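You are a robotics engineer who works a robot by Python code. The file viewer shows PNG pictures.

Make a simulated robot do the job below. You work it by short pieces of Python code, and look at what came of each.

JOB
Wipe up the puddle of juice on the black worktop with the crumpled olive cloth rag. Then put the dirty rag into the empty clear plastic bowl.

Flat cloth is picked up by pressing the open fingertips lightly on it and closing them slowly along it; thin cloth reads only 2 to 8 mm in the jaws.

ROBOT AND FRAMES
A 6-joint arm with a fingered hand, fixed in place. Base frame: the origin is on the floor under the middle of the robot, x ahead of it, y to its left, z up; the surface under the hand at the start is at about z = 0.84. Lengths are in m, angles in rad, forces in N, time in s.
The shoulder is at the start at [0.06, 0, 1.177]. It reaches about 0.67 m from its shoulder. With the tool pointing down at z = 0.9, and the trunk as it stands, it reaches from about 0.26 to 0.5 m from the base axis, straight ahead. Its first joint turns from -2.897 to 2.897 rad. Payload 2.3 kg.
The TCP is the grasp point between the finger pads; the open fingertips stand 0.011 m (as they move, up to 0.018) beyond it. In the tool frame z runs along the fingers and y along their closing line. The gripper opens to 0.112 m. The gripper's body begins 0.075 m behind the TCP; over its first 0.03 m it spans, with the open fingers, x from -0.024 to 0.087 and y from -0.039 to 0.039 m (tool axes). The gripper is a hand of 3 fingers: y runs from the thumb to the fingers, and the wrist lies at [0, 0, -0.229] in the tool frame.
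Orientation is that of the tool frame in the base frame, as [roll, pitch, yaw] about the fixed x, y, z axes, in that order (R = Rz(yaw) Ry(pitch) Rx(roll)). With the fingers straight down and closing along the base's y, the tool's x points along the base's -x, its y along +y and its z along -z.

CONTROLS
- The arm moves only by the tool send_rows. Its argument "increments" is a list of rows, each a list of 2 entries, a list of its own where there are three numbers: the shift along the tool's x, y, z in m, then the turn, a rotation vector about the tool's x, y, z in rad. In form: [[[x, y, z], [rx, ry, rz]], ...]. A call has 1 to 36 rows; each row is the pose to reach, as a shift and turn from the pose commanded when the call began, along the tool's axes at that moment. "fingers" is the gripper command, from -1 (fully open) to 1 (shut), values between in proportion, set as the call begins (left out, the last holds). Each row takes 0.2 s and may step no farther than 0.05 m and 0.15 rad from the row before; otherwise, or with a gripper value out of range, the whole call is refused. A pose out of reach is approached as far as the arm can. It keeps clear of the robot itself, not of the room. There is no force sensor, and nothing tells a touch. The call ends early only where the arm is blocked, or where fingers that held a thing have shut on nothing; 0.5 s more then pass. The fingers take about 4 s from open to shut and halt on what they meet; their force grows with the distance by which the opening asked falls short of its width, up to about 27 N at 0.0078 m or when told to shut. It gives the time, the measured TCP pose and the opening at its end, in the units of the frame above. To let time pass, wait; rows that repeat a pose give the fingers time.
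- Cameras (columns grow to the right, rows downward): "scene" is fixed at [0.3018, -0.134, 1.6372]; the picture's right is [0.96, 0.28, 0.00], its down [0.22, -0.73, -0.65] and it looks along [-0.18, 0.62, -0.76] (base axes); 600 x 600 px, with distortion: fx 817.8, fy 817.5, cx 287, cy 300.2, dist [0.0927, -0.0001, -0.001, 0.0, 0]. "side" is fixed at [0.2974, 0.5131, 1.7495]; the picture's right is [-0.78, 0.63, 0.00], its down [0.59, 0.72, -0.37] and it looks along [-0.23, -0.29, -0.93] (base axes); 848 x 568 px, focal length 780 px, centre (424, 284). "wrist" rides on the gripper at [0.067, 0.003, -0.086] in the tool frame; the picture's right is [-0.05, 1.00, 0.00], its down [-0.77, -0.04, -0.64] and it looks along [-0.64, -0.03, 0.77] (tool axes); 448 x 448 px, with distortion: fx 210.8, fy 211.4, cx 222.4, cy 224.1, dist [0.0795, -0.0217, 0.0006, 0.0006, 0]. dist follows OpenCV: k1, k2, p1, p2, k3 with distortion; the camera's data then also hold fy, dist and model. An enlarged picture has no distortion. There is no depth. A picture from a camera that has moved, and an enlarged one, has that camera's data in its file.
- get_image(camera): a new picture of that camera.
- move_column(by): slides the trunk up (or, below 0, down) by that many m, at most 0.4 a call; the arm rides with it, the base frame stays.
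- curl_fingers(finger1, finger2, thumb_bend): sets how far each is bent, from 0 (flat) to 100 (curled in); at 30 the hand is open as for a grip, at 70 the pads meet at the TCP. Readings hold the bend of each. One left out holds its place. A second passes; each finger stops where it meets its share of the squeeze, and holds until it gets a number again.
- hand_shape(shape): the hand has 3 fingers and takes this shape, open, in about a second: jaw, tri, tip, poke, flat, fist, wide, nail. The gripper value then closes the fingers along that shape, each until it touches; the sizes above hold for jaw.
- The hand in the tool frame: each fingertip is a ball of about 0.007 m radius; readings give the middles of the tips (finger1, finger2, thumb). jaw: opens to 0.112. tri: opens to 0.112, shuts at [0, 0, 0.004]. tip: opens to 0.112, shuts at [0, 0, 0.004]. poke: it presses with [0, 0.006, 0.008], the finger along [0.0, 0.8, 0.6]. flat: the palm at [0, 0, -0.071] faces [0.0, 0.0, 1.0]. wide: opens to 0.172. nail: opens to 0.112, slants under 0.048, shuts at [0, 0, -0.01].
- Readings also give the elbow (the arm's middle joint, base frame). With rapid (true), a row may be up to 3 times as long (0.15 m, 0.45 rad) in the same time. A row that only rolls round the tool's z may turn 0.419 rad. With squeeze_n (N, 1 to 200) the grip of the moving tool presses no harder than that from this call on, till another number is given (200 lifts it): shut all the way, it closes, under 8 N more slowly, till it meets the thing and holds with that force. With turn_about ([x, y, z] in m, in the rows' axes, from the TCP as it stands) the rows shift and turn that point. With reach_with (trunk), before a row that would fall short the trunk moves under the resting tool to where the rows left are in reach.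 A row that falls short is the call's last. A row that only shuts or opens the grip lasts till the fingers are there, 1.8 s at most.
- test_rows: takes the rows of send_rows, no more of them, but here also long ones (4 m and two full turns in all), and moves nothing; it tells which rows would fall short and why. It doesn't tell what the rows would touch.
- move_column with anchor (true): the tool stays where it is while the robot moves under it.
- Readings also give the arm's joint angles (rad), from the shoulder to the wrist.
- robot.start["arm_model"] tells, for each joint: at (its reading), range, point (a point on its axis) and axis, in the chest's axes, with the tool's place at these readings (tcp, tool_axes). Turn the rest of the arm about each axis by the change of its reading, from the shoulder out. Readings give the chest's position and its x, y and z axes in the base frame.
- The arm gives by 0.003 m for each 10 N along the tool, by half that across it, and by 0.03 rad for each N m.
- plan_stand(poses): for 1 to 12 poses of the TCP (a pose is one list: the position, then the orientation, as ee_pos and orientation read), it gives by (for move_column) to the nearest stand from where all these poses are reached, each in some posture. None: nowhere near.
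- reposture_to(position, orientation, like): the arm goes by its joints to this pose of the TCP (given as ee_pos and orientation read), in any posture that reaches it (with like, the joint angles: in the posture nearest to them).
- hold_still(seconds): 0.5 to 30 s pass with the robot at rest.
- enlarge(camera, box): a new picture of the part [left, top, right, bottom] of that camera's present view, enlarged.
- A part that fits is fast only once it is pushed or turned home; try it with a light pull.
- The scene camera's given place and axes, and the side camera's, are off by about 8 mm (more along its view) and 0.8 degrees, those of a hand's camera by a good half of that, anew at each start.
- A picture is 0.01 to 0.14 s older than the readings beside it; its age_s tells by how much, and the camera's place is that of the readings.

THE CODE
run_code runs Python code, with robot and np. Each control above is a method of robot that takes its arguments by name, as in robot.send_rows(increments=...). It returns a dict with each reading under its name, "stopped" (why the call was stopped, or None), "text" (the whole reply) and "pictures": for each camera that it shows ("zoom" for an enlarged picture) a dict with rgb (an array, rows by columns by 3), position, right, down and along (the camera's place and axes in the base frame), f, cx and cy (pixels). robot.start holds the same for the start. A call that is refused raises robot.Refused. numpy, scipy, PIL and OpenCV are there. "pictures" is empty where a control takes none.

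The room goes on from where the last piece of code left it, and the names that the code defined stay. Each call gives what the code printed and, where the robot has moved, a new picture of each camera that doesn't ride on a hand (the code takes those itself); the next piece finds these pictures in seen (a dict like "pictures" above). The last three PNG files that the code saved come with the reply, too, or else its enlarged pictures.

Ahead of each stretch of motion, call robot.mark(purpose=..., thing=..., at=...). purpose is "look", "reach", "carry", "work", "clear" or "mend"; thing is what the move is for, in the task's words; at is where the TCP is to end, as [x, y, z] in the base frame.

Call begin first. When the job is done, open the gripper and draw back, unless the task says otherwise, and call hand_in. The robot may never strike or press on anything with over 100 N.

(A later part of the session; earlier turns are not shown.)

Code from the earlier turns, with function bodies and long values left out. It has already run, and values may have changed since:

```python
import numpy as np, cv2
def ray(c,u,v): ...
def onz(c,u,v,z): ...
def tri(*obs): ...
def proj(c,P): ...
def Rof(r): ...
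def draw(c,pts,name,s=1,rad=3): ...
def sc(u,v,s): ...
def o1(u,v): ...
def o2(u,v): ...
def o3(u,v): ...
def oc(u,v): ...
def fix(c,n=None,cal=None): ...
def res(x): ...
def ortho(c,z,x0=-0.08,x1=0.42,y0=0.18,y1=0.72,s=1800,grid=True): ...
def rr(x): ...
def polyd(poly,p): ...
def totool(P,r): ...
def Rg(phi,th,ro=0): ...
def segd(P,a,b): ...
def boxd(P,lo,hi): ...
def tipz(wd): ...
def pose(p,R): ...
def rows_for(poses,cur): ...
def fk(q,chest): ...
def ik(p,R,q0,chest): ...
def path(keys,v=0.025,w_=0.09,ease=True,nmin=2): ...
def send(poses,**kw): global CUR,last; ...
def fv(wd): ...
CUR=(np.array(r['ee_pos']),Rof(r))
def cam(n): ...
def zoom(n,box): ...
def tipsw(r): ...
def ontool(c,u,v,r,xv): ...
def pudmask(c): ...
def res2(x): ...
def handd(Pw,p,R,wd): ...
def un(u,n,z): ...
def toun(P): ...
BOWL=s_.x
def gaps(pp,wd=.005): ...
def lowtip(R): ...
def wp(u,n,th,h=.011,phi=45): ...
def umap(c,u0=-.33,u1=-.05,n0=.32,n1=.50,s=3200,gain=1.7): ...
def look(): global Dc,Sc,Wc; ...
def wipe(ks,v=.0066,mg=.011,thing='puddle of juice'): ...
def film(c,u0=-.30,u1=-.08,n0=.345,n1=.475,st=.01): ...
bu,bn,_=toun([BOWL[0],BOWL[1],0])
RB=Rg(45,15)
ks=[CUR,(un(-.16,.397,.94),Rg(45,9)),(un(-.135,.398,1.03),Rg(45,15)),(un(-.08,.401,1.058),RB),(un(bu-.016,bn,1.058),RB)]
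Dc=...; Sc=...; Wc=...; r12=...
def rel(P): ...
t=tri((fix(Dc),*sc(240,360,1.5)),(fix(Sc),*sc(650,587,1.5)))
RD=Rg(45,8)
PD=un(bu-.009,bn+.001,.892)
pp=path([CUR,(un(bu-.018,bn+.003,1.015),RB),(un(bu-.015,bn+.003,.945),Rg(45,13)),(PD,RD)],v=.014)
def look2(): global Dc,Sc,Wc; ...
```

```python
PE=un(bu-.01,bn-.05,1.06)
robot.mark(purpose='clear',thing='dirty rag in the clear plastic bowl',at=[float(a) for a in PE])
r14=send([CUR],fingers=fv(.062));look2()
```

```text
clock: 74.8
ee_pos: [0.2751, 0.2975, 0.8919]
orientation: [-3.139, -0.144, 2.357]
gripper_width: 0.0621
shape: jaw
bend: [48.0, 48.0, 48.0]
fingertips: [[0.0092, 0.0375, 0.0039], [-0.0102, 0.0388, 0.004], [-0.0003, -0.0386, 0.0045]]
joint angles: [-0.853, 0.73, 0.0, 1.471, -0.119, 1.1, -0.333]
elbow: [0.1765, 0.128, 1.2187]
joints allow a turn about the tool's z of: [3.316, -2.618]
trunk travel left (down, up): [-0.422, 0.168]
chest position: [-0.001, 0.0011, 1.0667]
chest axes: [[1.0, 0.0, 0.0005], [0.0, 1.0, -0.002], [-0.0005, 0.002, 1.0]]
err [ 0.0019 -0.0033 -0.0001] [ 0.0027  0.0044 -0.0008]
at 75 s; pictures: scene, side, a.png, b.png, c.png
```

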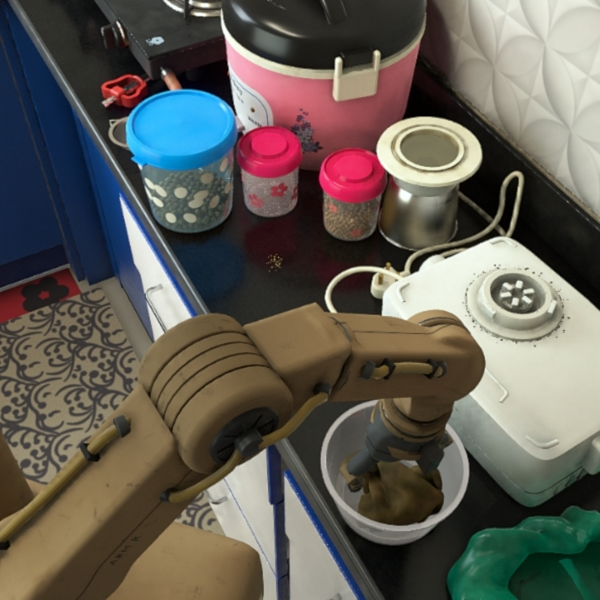

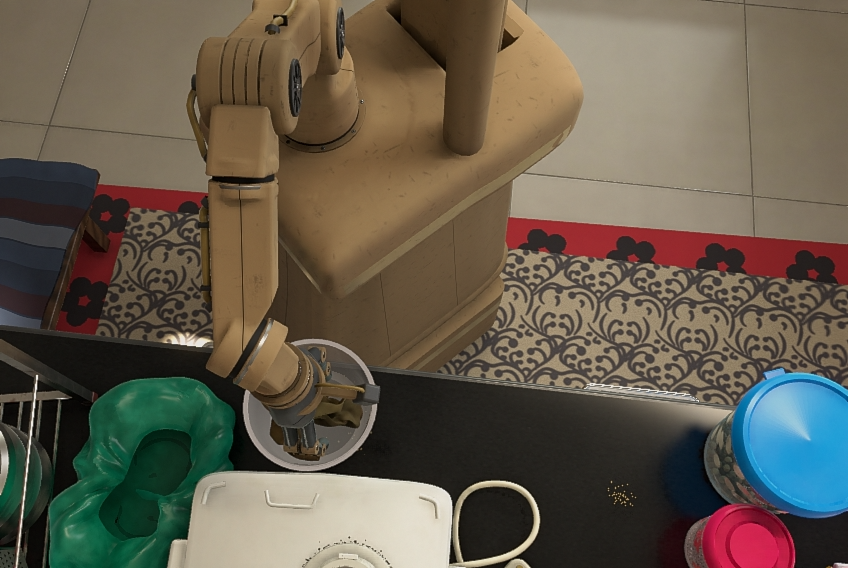

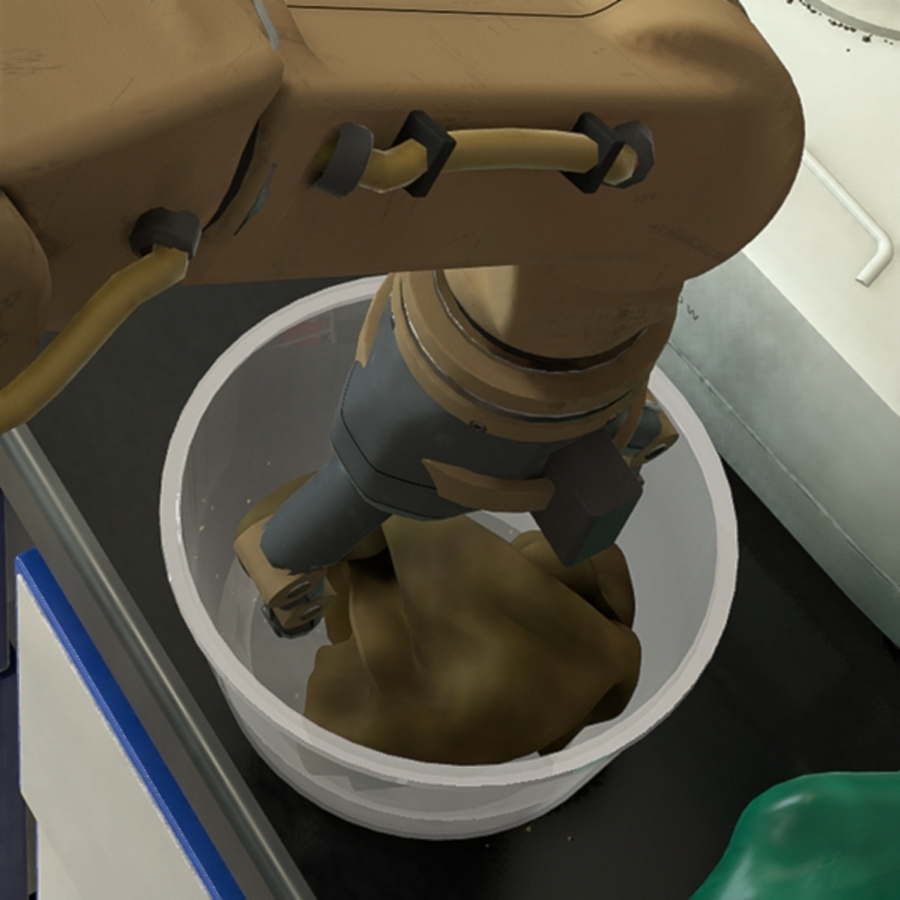

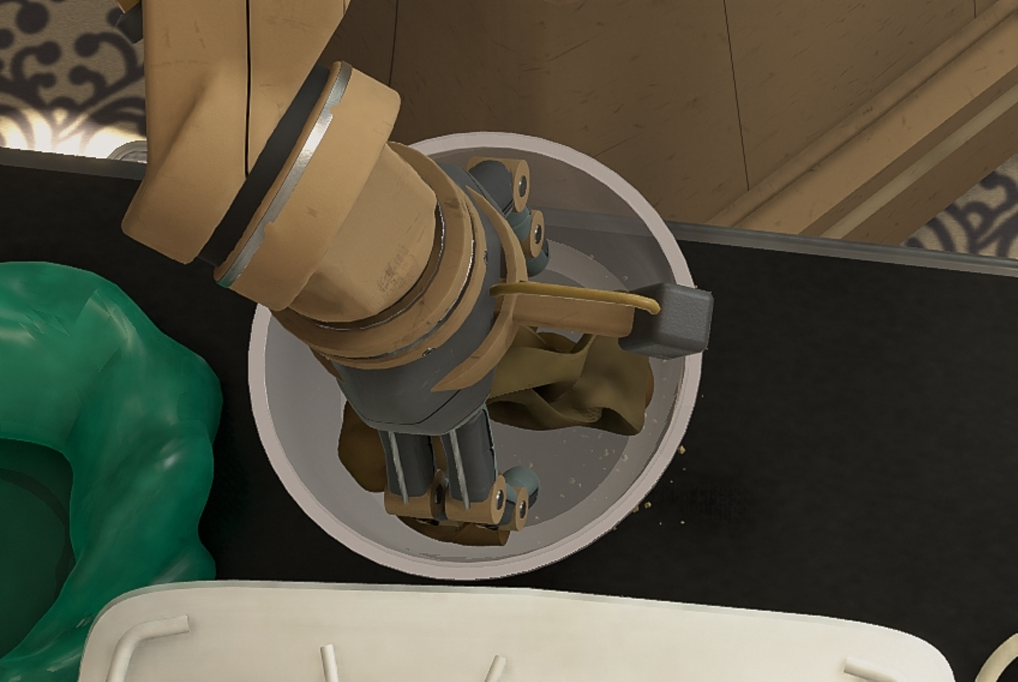

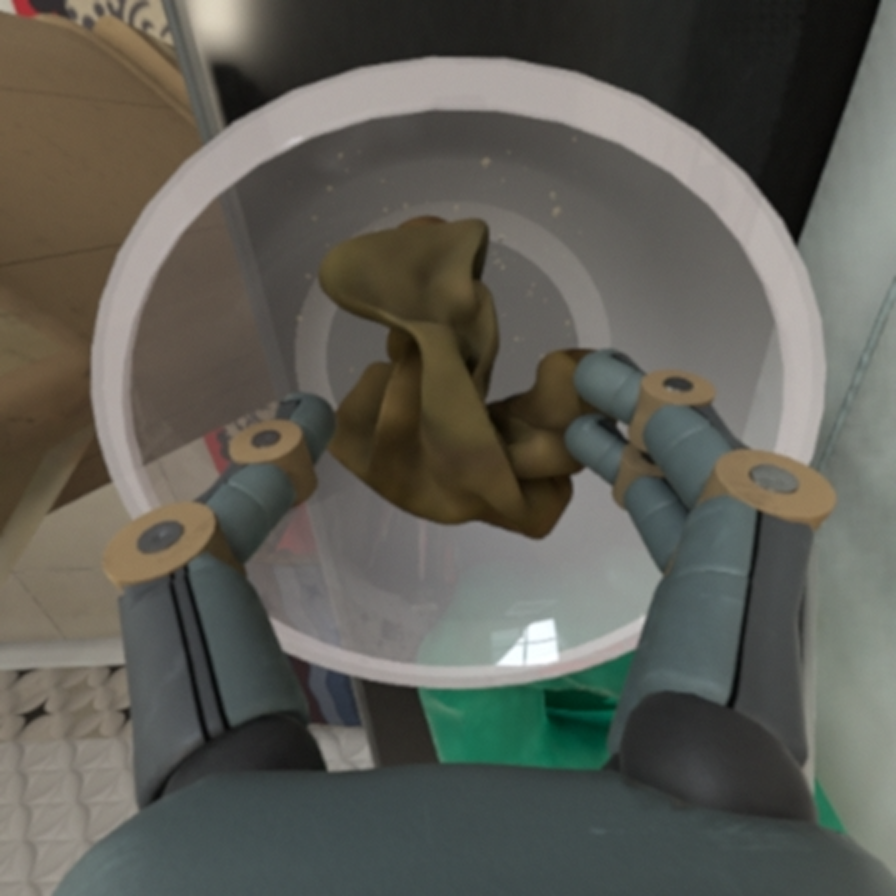

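```python
PE=un(bu-.005,bn-.055,1.08)
robot.mark(purpose='clear',thing='dirty rag in the clear plastic bowl',at=[float(a) for a in PE])
pp=path([CUR,(un(bu-.006,bn,.955),RD),(PE,RD)],v=.024)
t=robot.test_rows(increments=rows_for(pp,CUR));print(t['text'])
k=next(i for i,(p,R) in enumerate(pp) if p[2]>.985)+1
print(gaps(pp[:k],.062),gaps(pp[k-1:],.112))
if t['text'].startswith('every'):
    send(pp[:k]);r15=send(pp[k:],fingers=-1)
    Wc=cam('wrist');Dc=zoom('side',[200,300,600,568]);Sc=zoom('scene',[200,290,500,590])
    draw(Sc,[],'a.png',1.5);draw(Dc,[],'b.png',1.5);draw(Wc,[],'c.png',2)
```

```text
every row is in reach
fingertips at the last pose, as now bent (base frame): [[0.256, 0.29, 1.076], [0.271, 0.277, 1.073], [0.21, 0.229, 1.074]]
[0.1483, 0.0143, 0.0153] [0.1979, 0.0753, 0.0274]
clock: 76.5
ee_pos: [0.2708, 0.2869, 0.9972]
orientation: [3.141, -0.143, 2.354]
gripper_width: 0.0624
shape: jaw
bend: [48.0, 48.0, 48.0]
fingertips: [[0.0103, 0.0375, 0.0036], [-0.0109, 0.0385, 0.0051], [-0.0003, -0.0386, 0.0045]]
joint angles: [-0.841, 0.522, 0.0, 1.314, -0.305, 1.548, -0.438]
elbow: [0.1535, 0.1031, 1.2503]
joints allow a turn about the tool's z of: [3.316, -2.443]
trunk travel left (down, up): [-0.422, 0.168]
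chest position: [-0.001, 0.001, 1.0667]
chest axes: [[1.0, 0.0, 0.0006], [0.0, 1.0, -0.0019], [-0.0006, 0.0019, 1.0]]
err [ 0.0016 -0.0034 -0.003 ] [-0.0009  0.0034  0.0022]
clock: 78.0
ee_pos: [0.238, 0.2573, 1.0793]
orientation: [-3.142, -0.144, 2.355]
gripper_width: 0.1118
shape: jaw
bend: [30.0, 30.0, 29.0]
fingertips: [[0.0103, 0.0629, 0.0038], [-0.0099, 0.0628, 0.0042], [0.0004, -0.0644, 0.0043]]
joint angles: [-0.855, 0.3, 0.0, 1.274, -0.463, 1.892, -0.536]
elbow: [0.123, 0.072, 1.2782]
joints allow a turn about the tool's z of: [3.491, -2.443]
trunk travel left (down, up): [-0.422, 0.168]
chest position: [-0.0012, 0.0009, 1.0667]
chest axes: [[1.0, 0.0, 0.0007], [0.0, 1.0, -0.0018], [-0.0007, 0.0018, 1.0]]
err [ 0.0016 -0.001  -0.0007] [-0.0006  0.0044  0.0012]
at 78 s; pictures: scene, side, a.png, b.png, c.png
```

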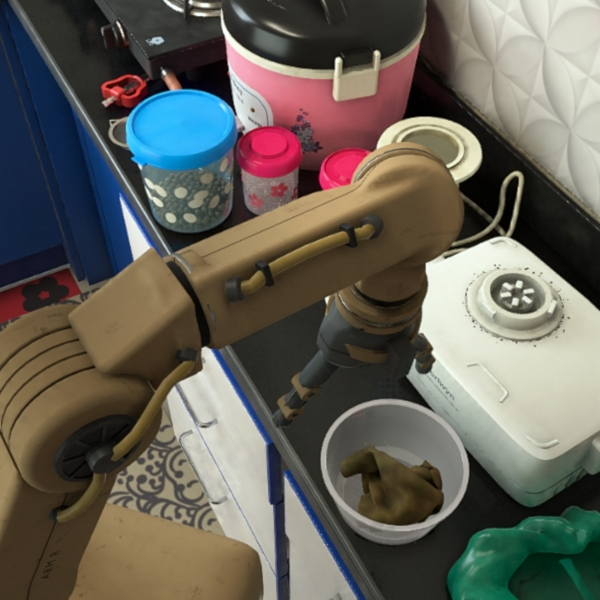

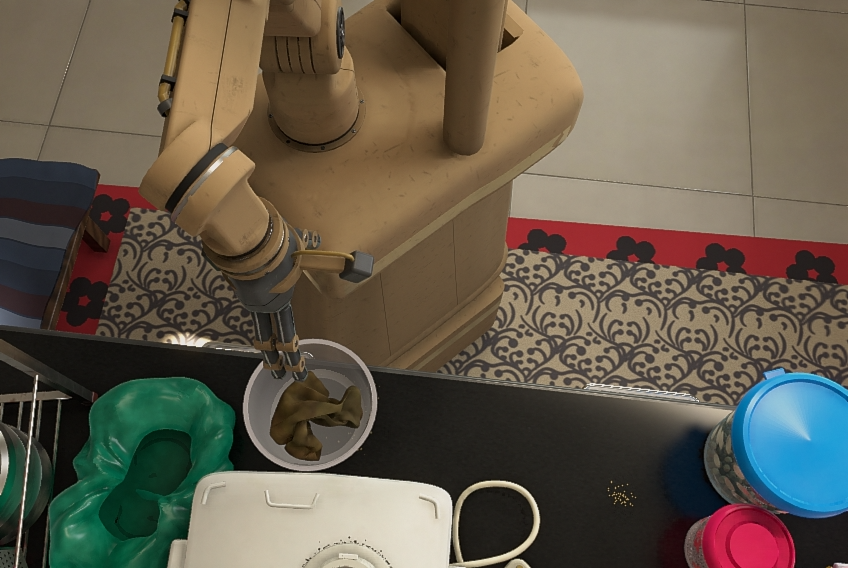

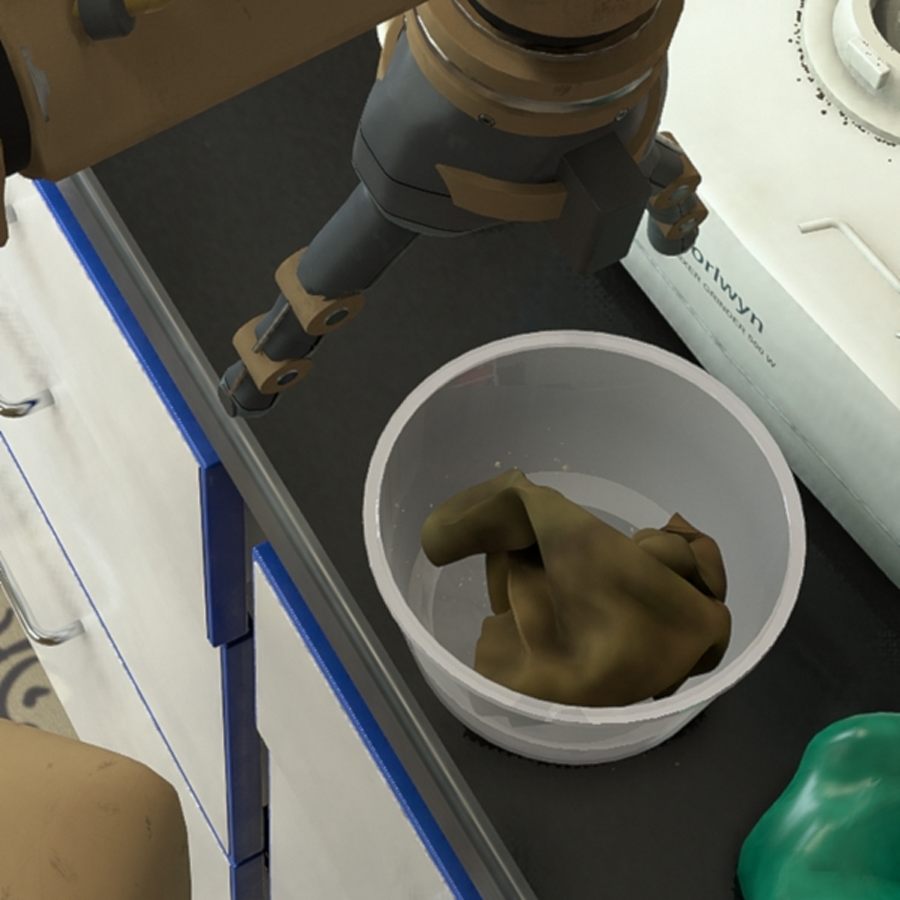

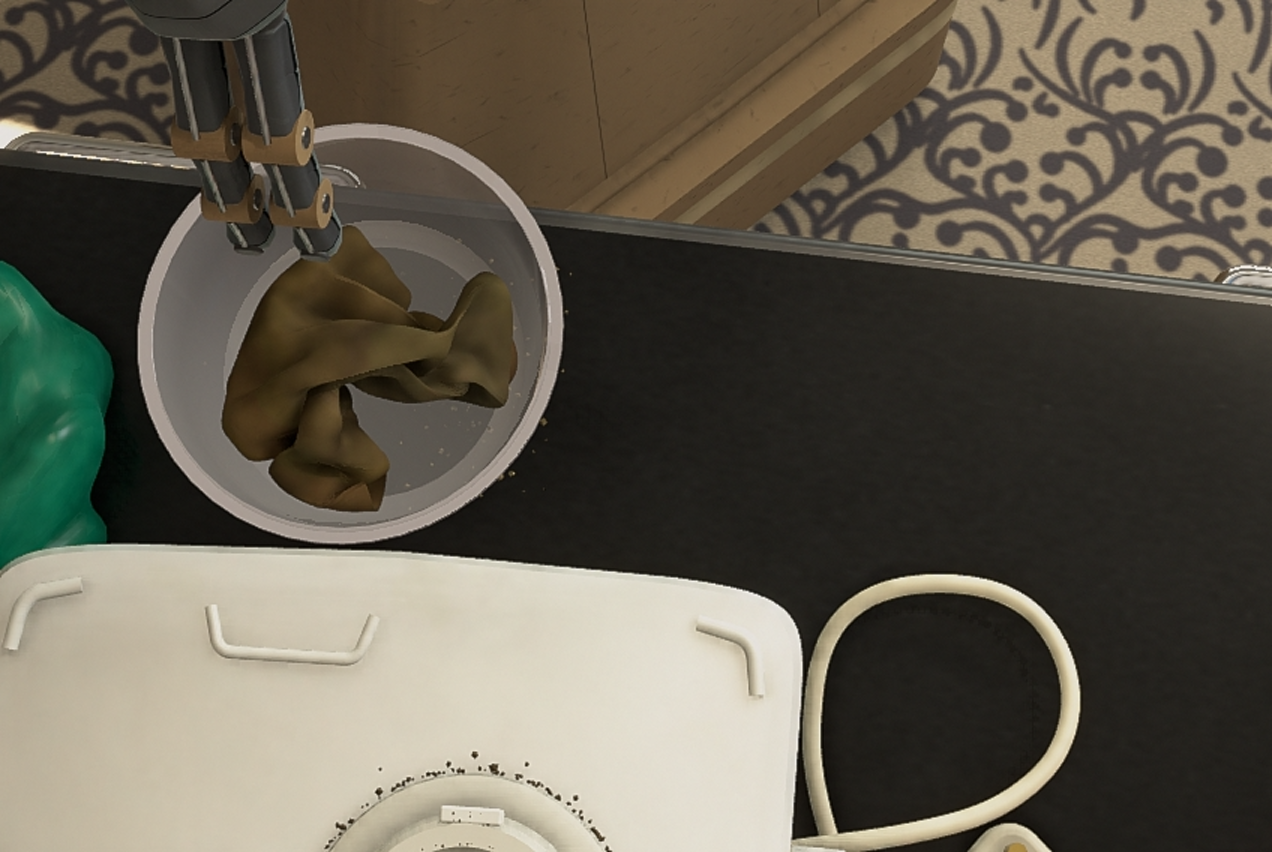

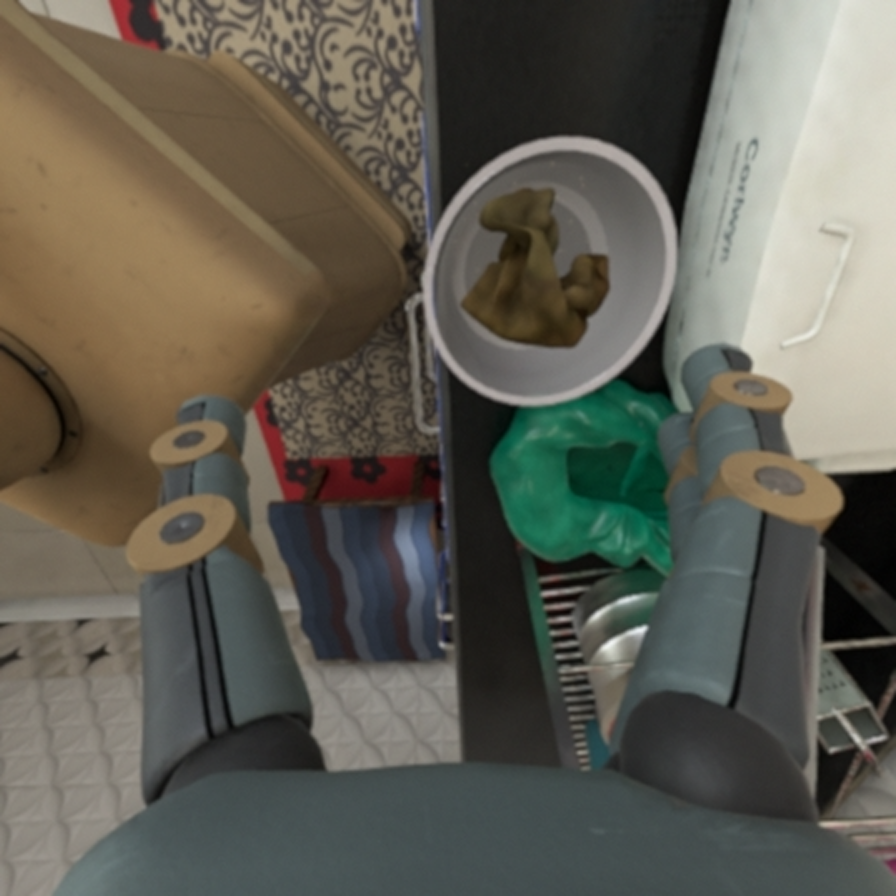

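Request:
hand_in()

```text
Handed in.
```

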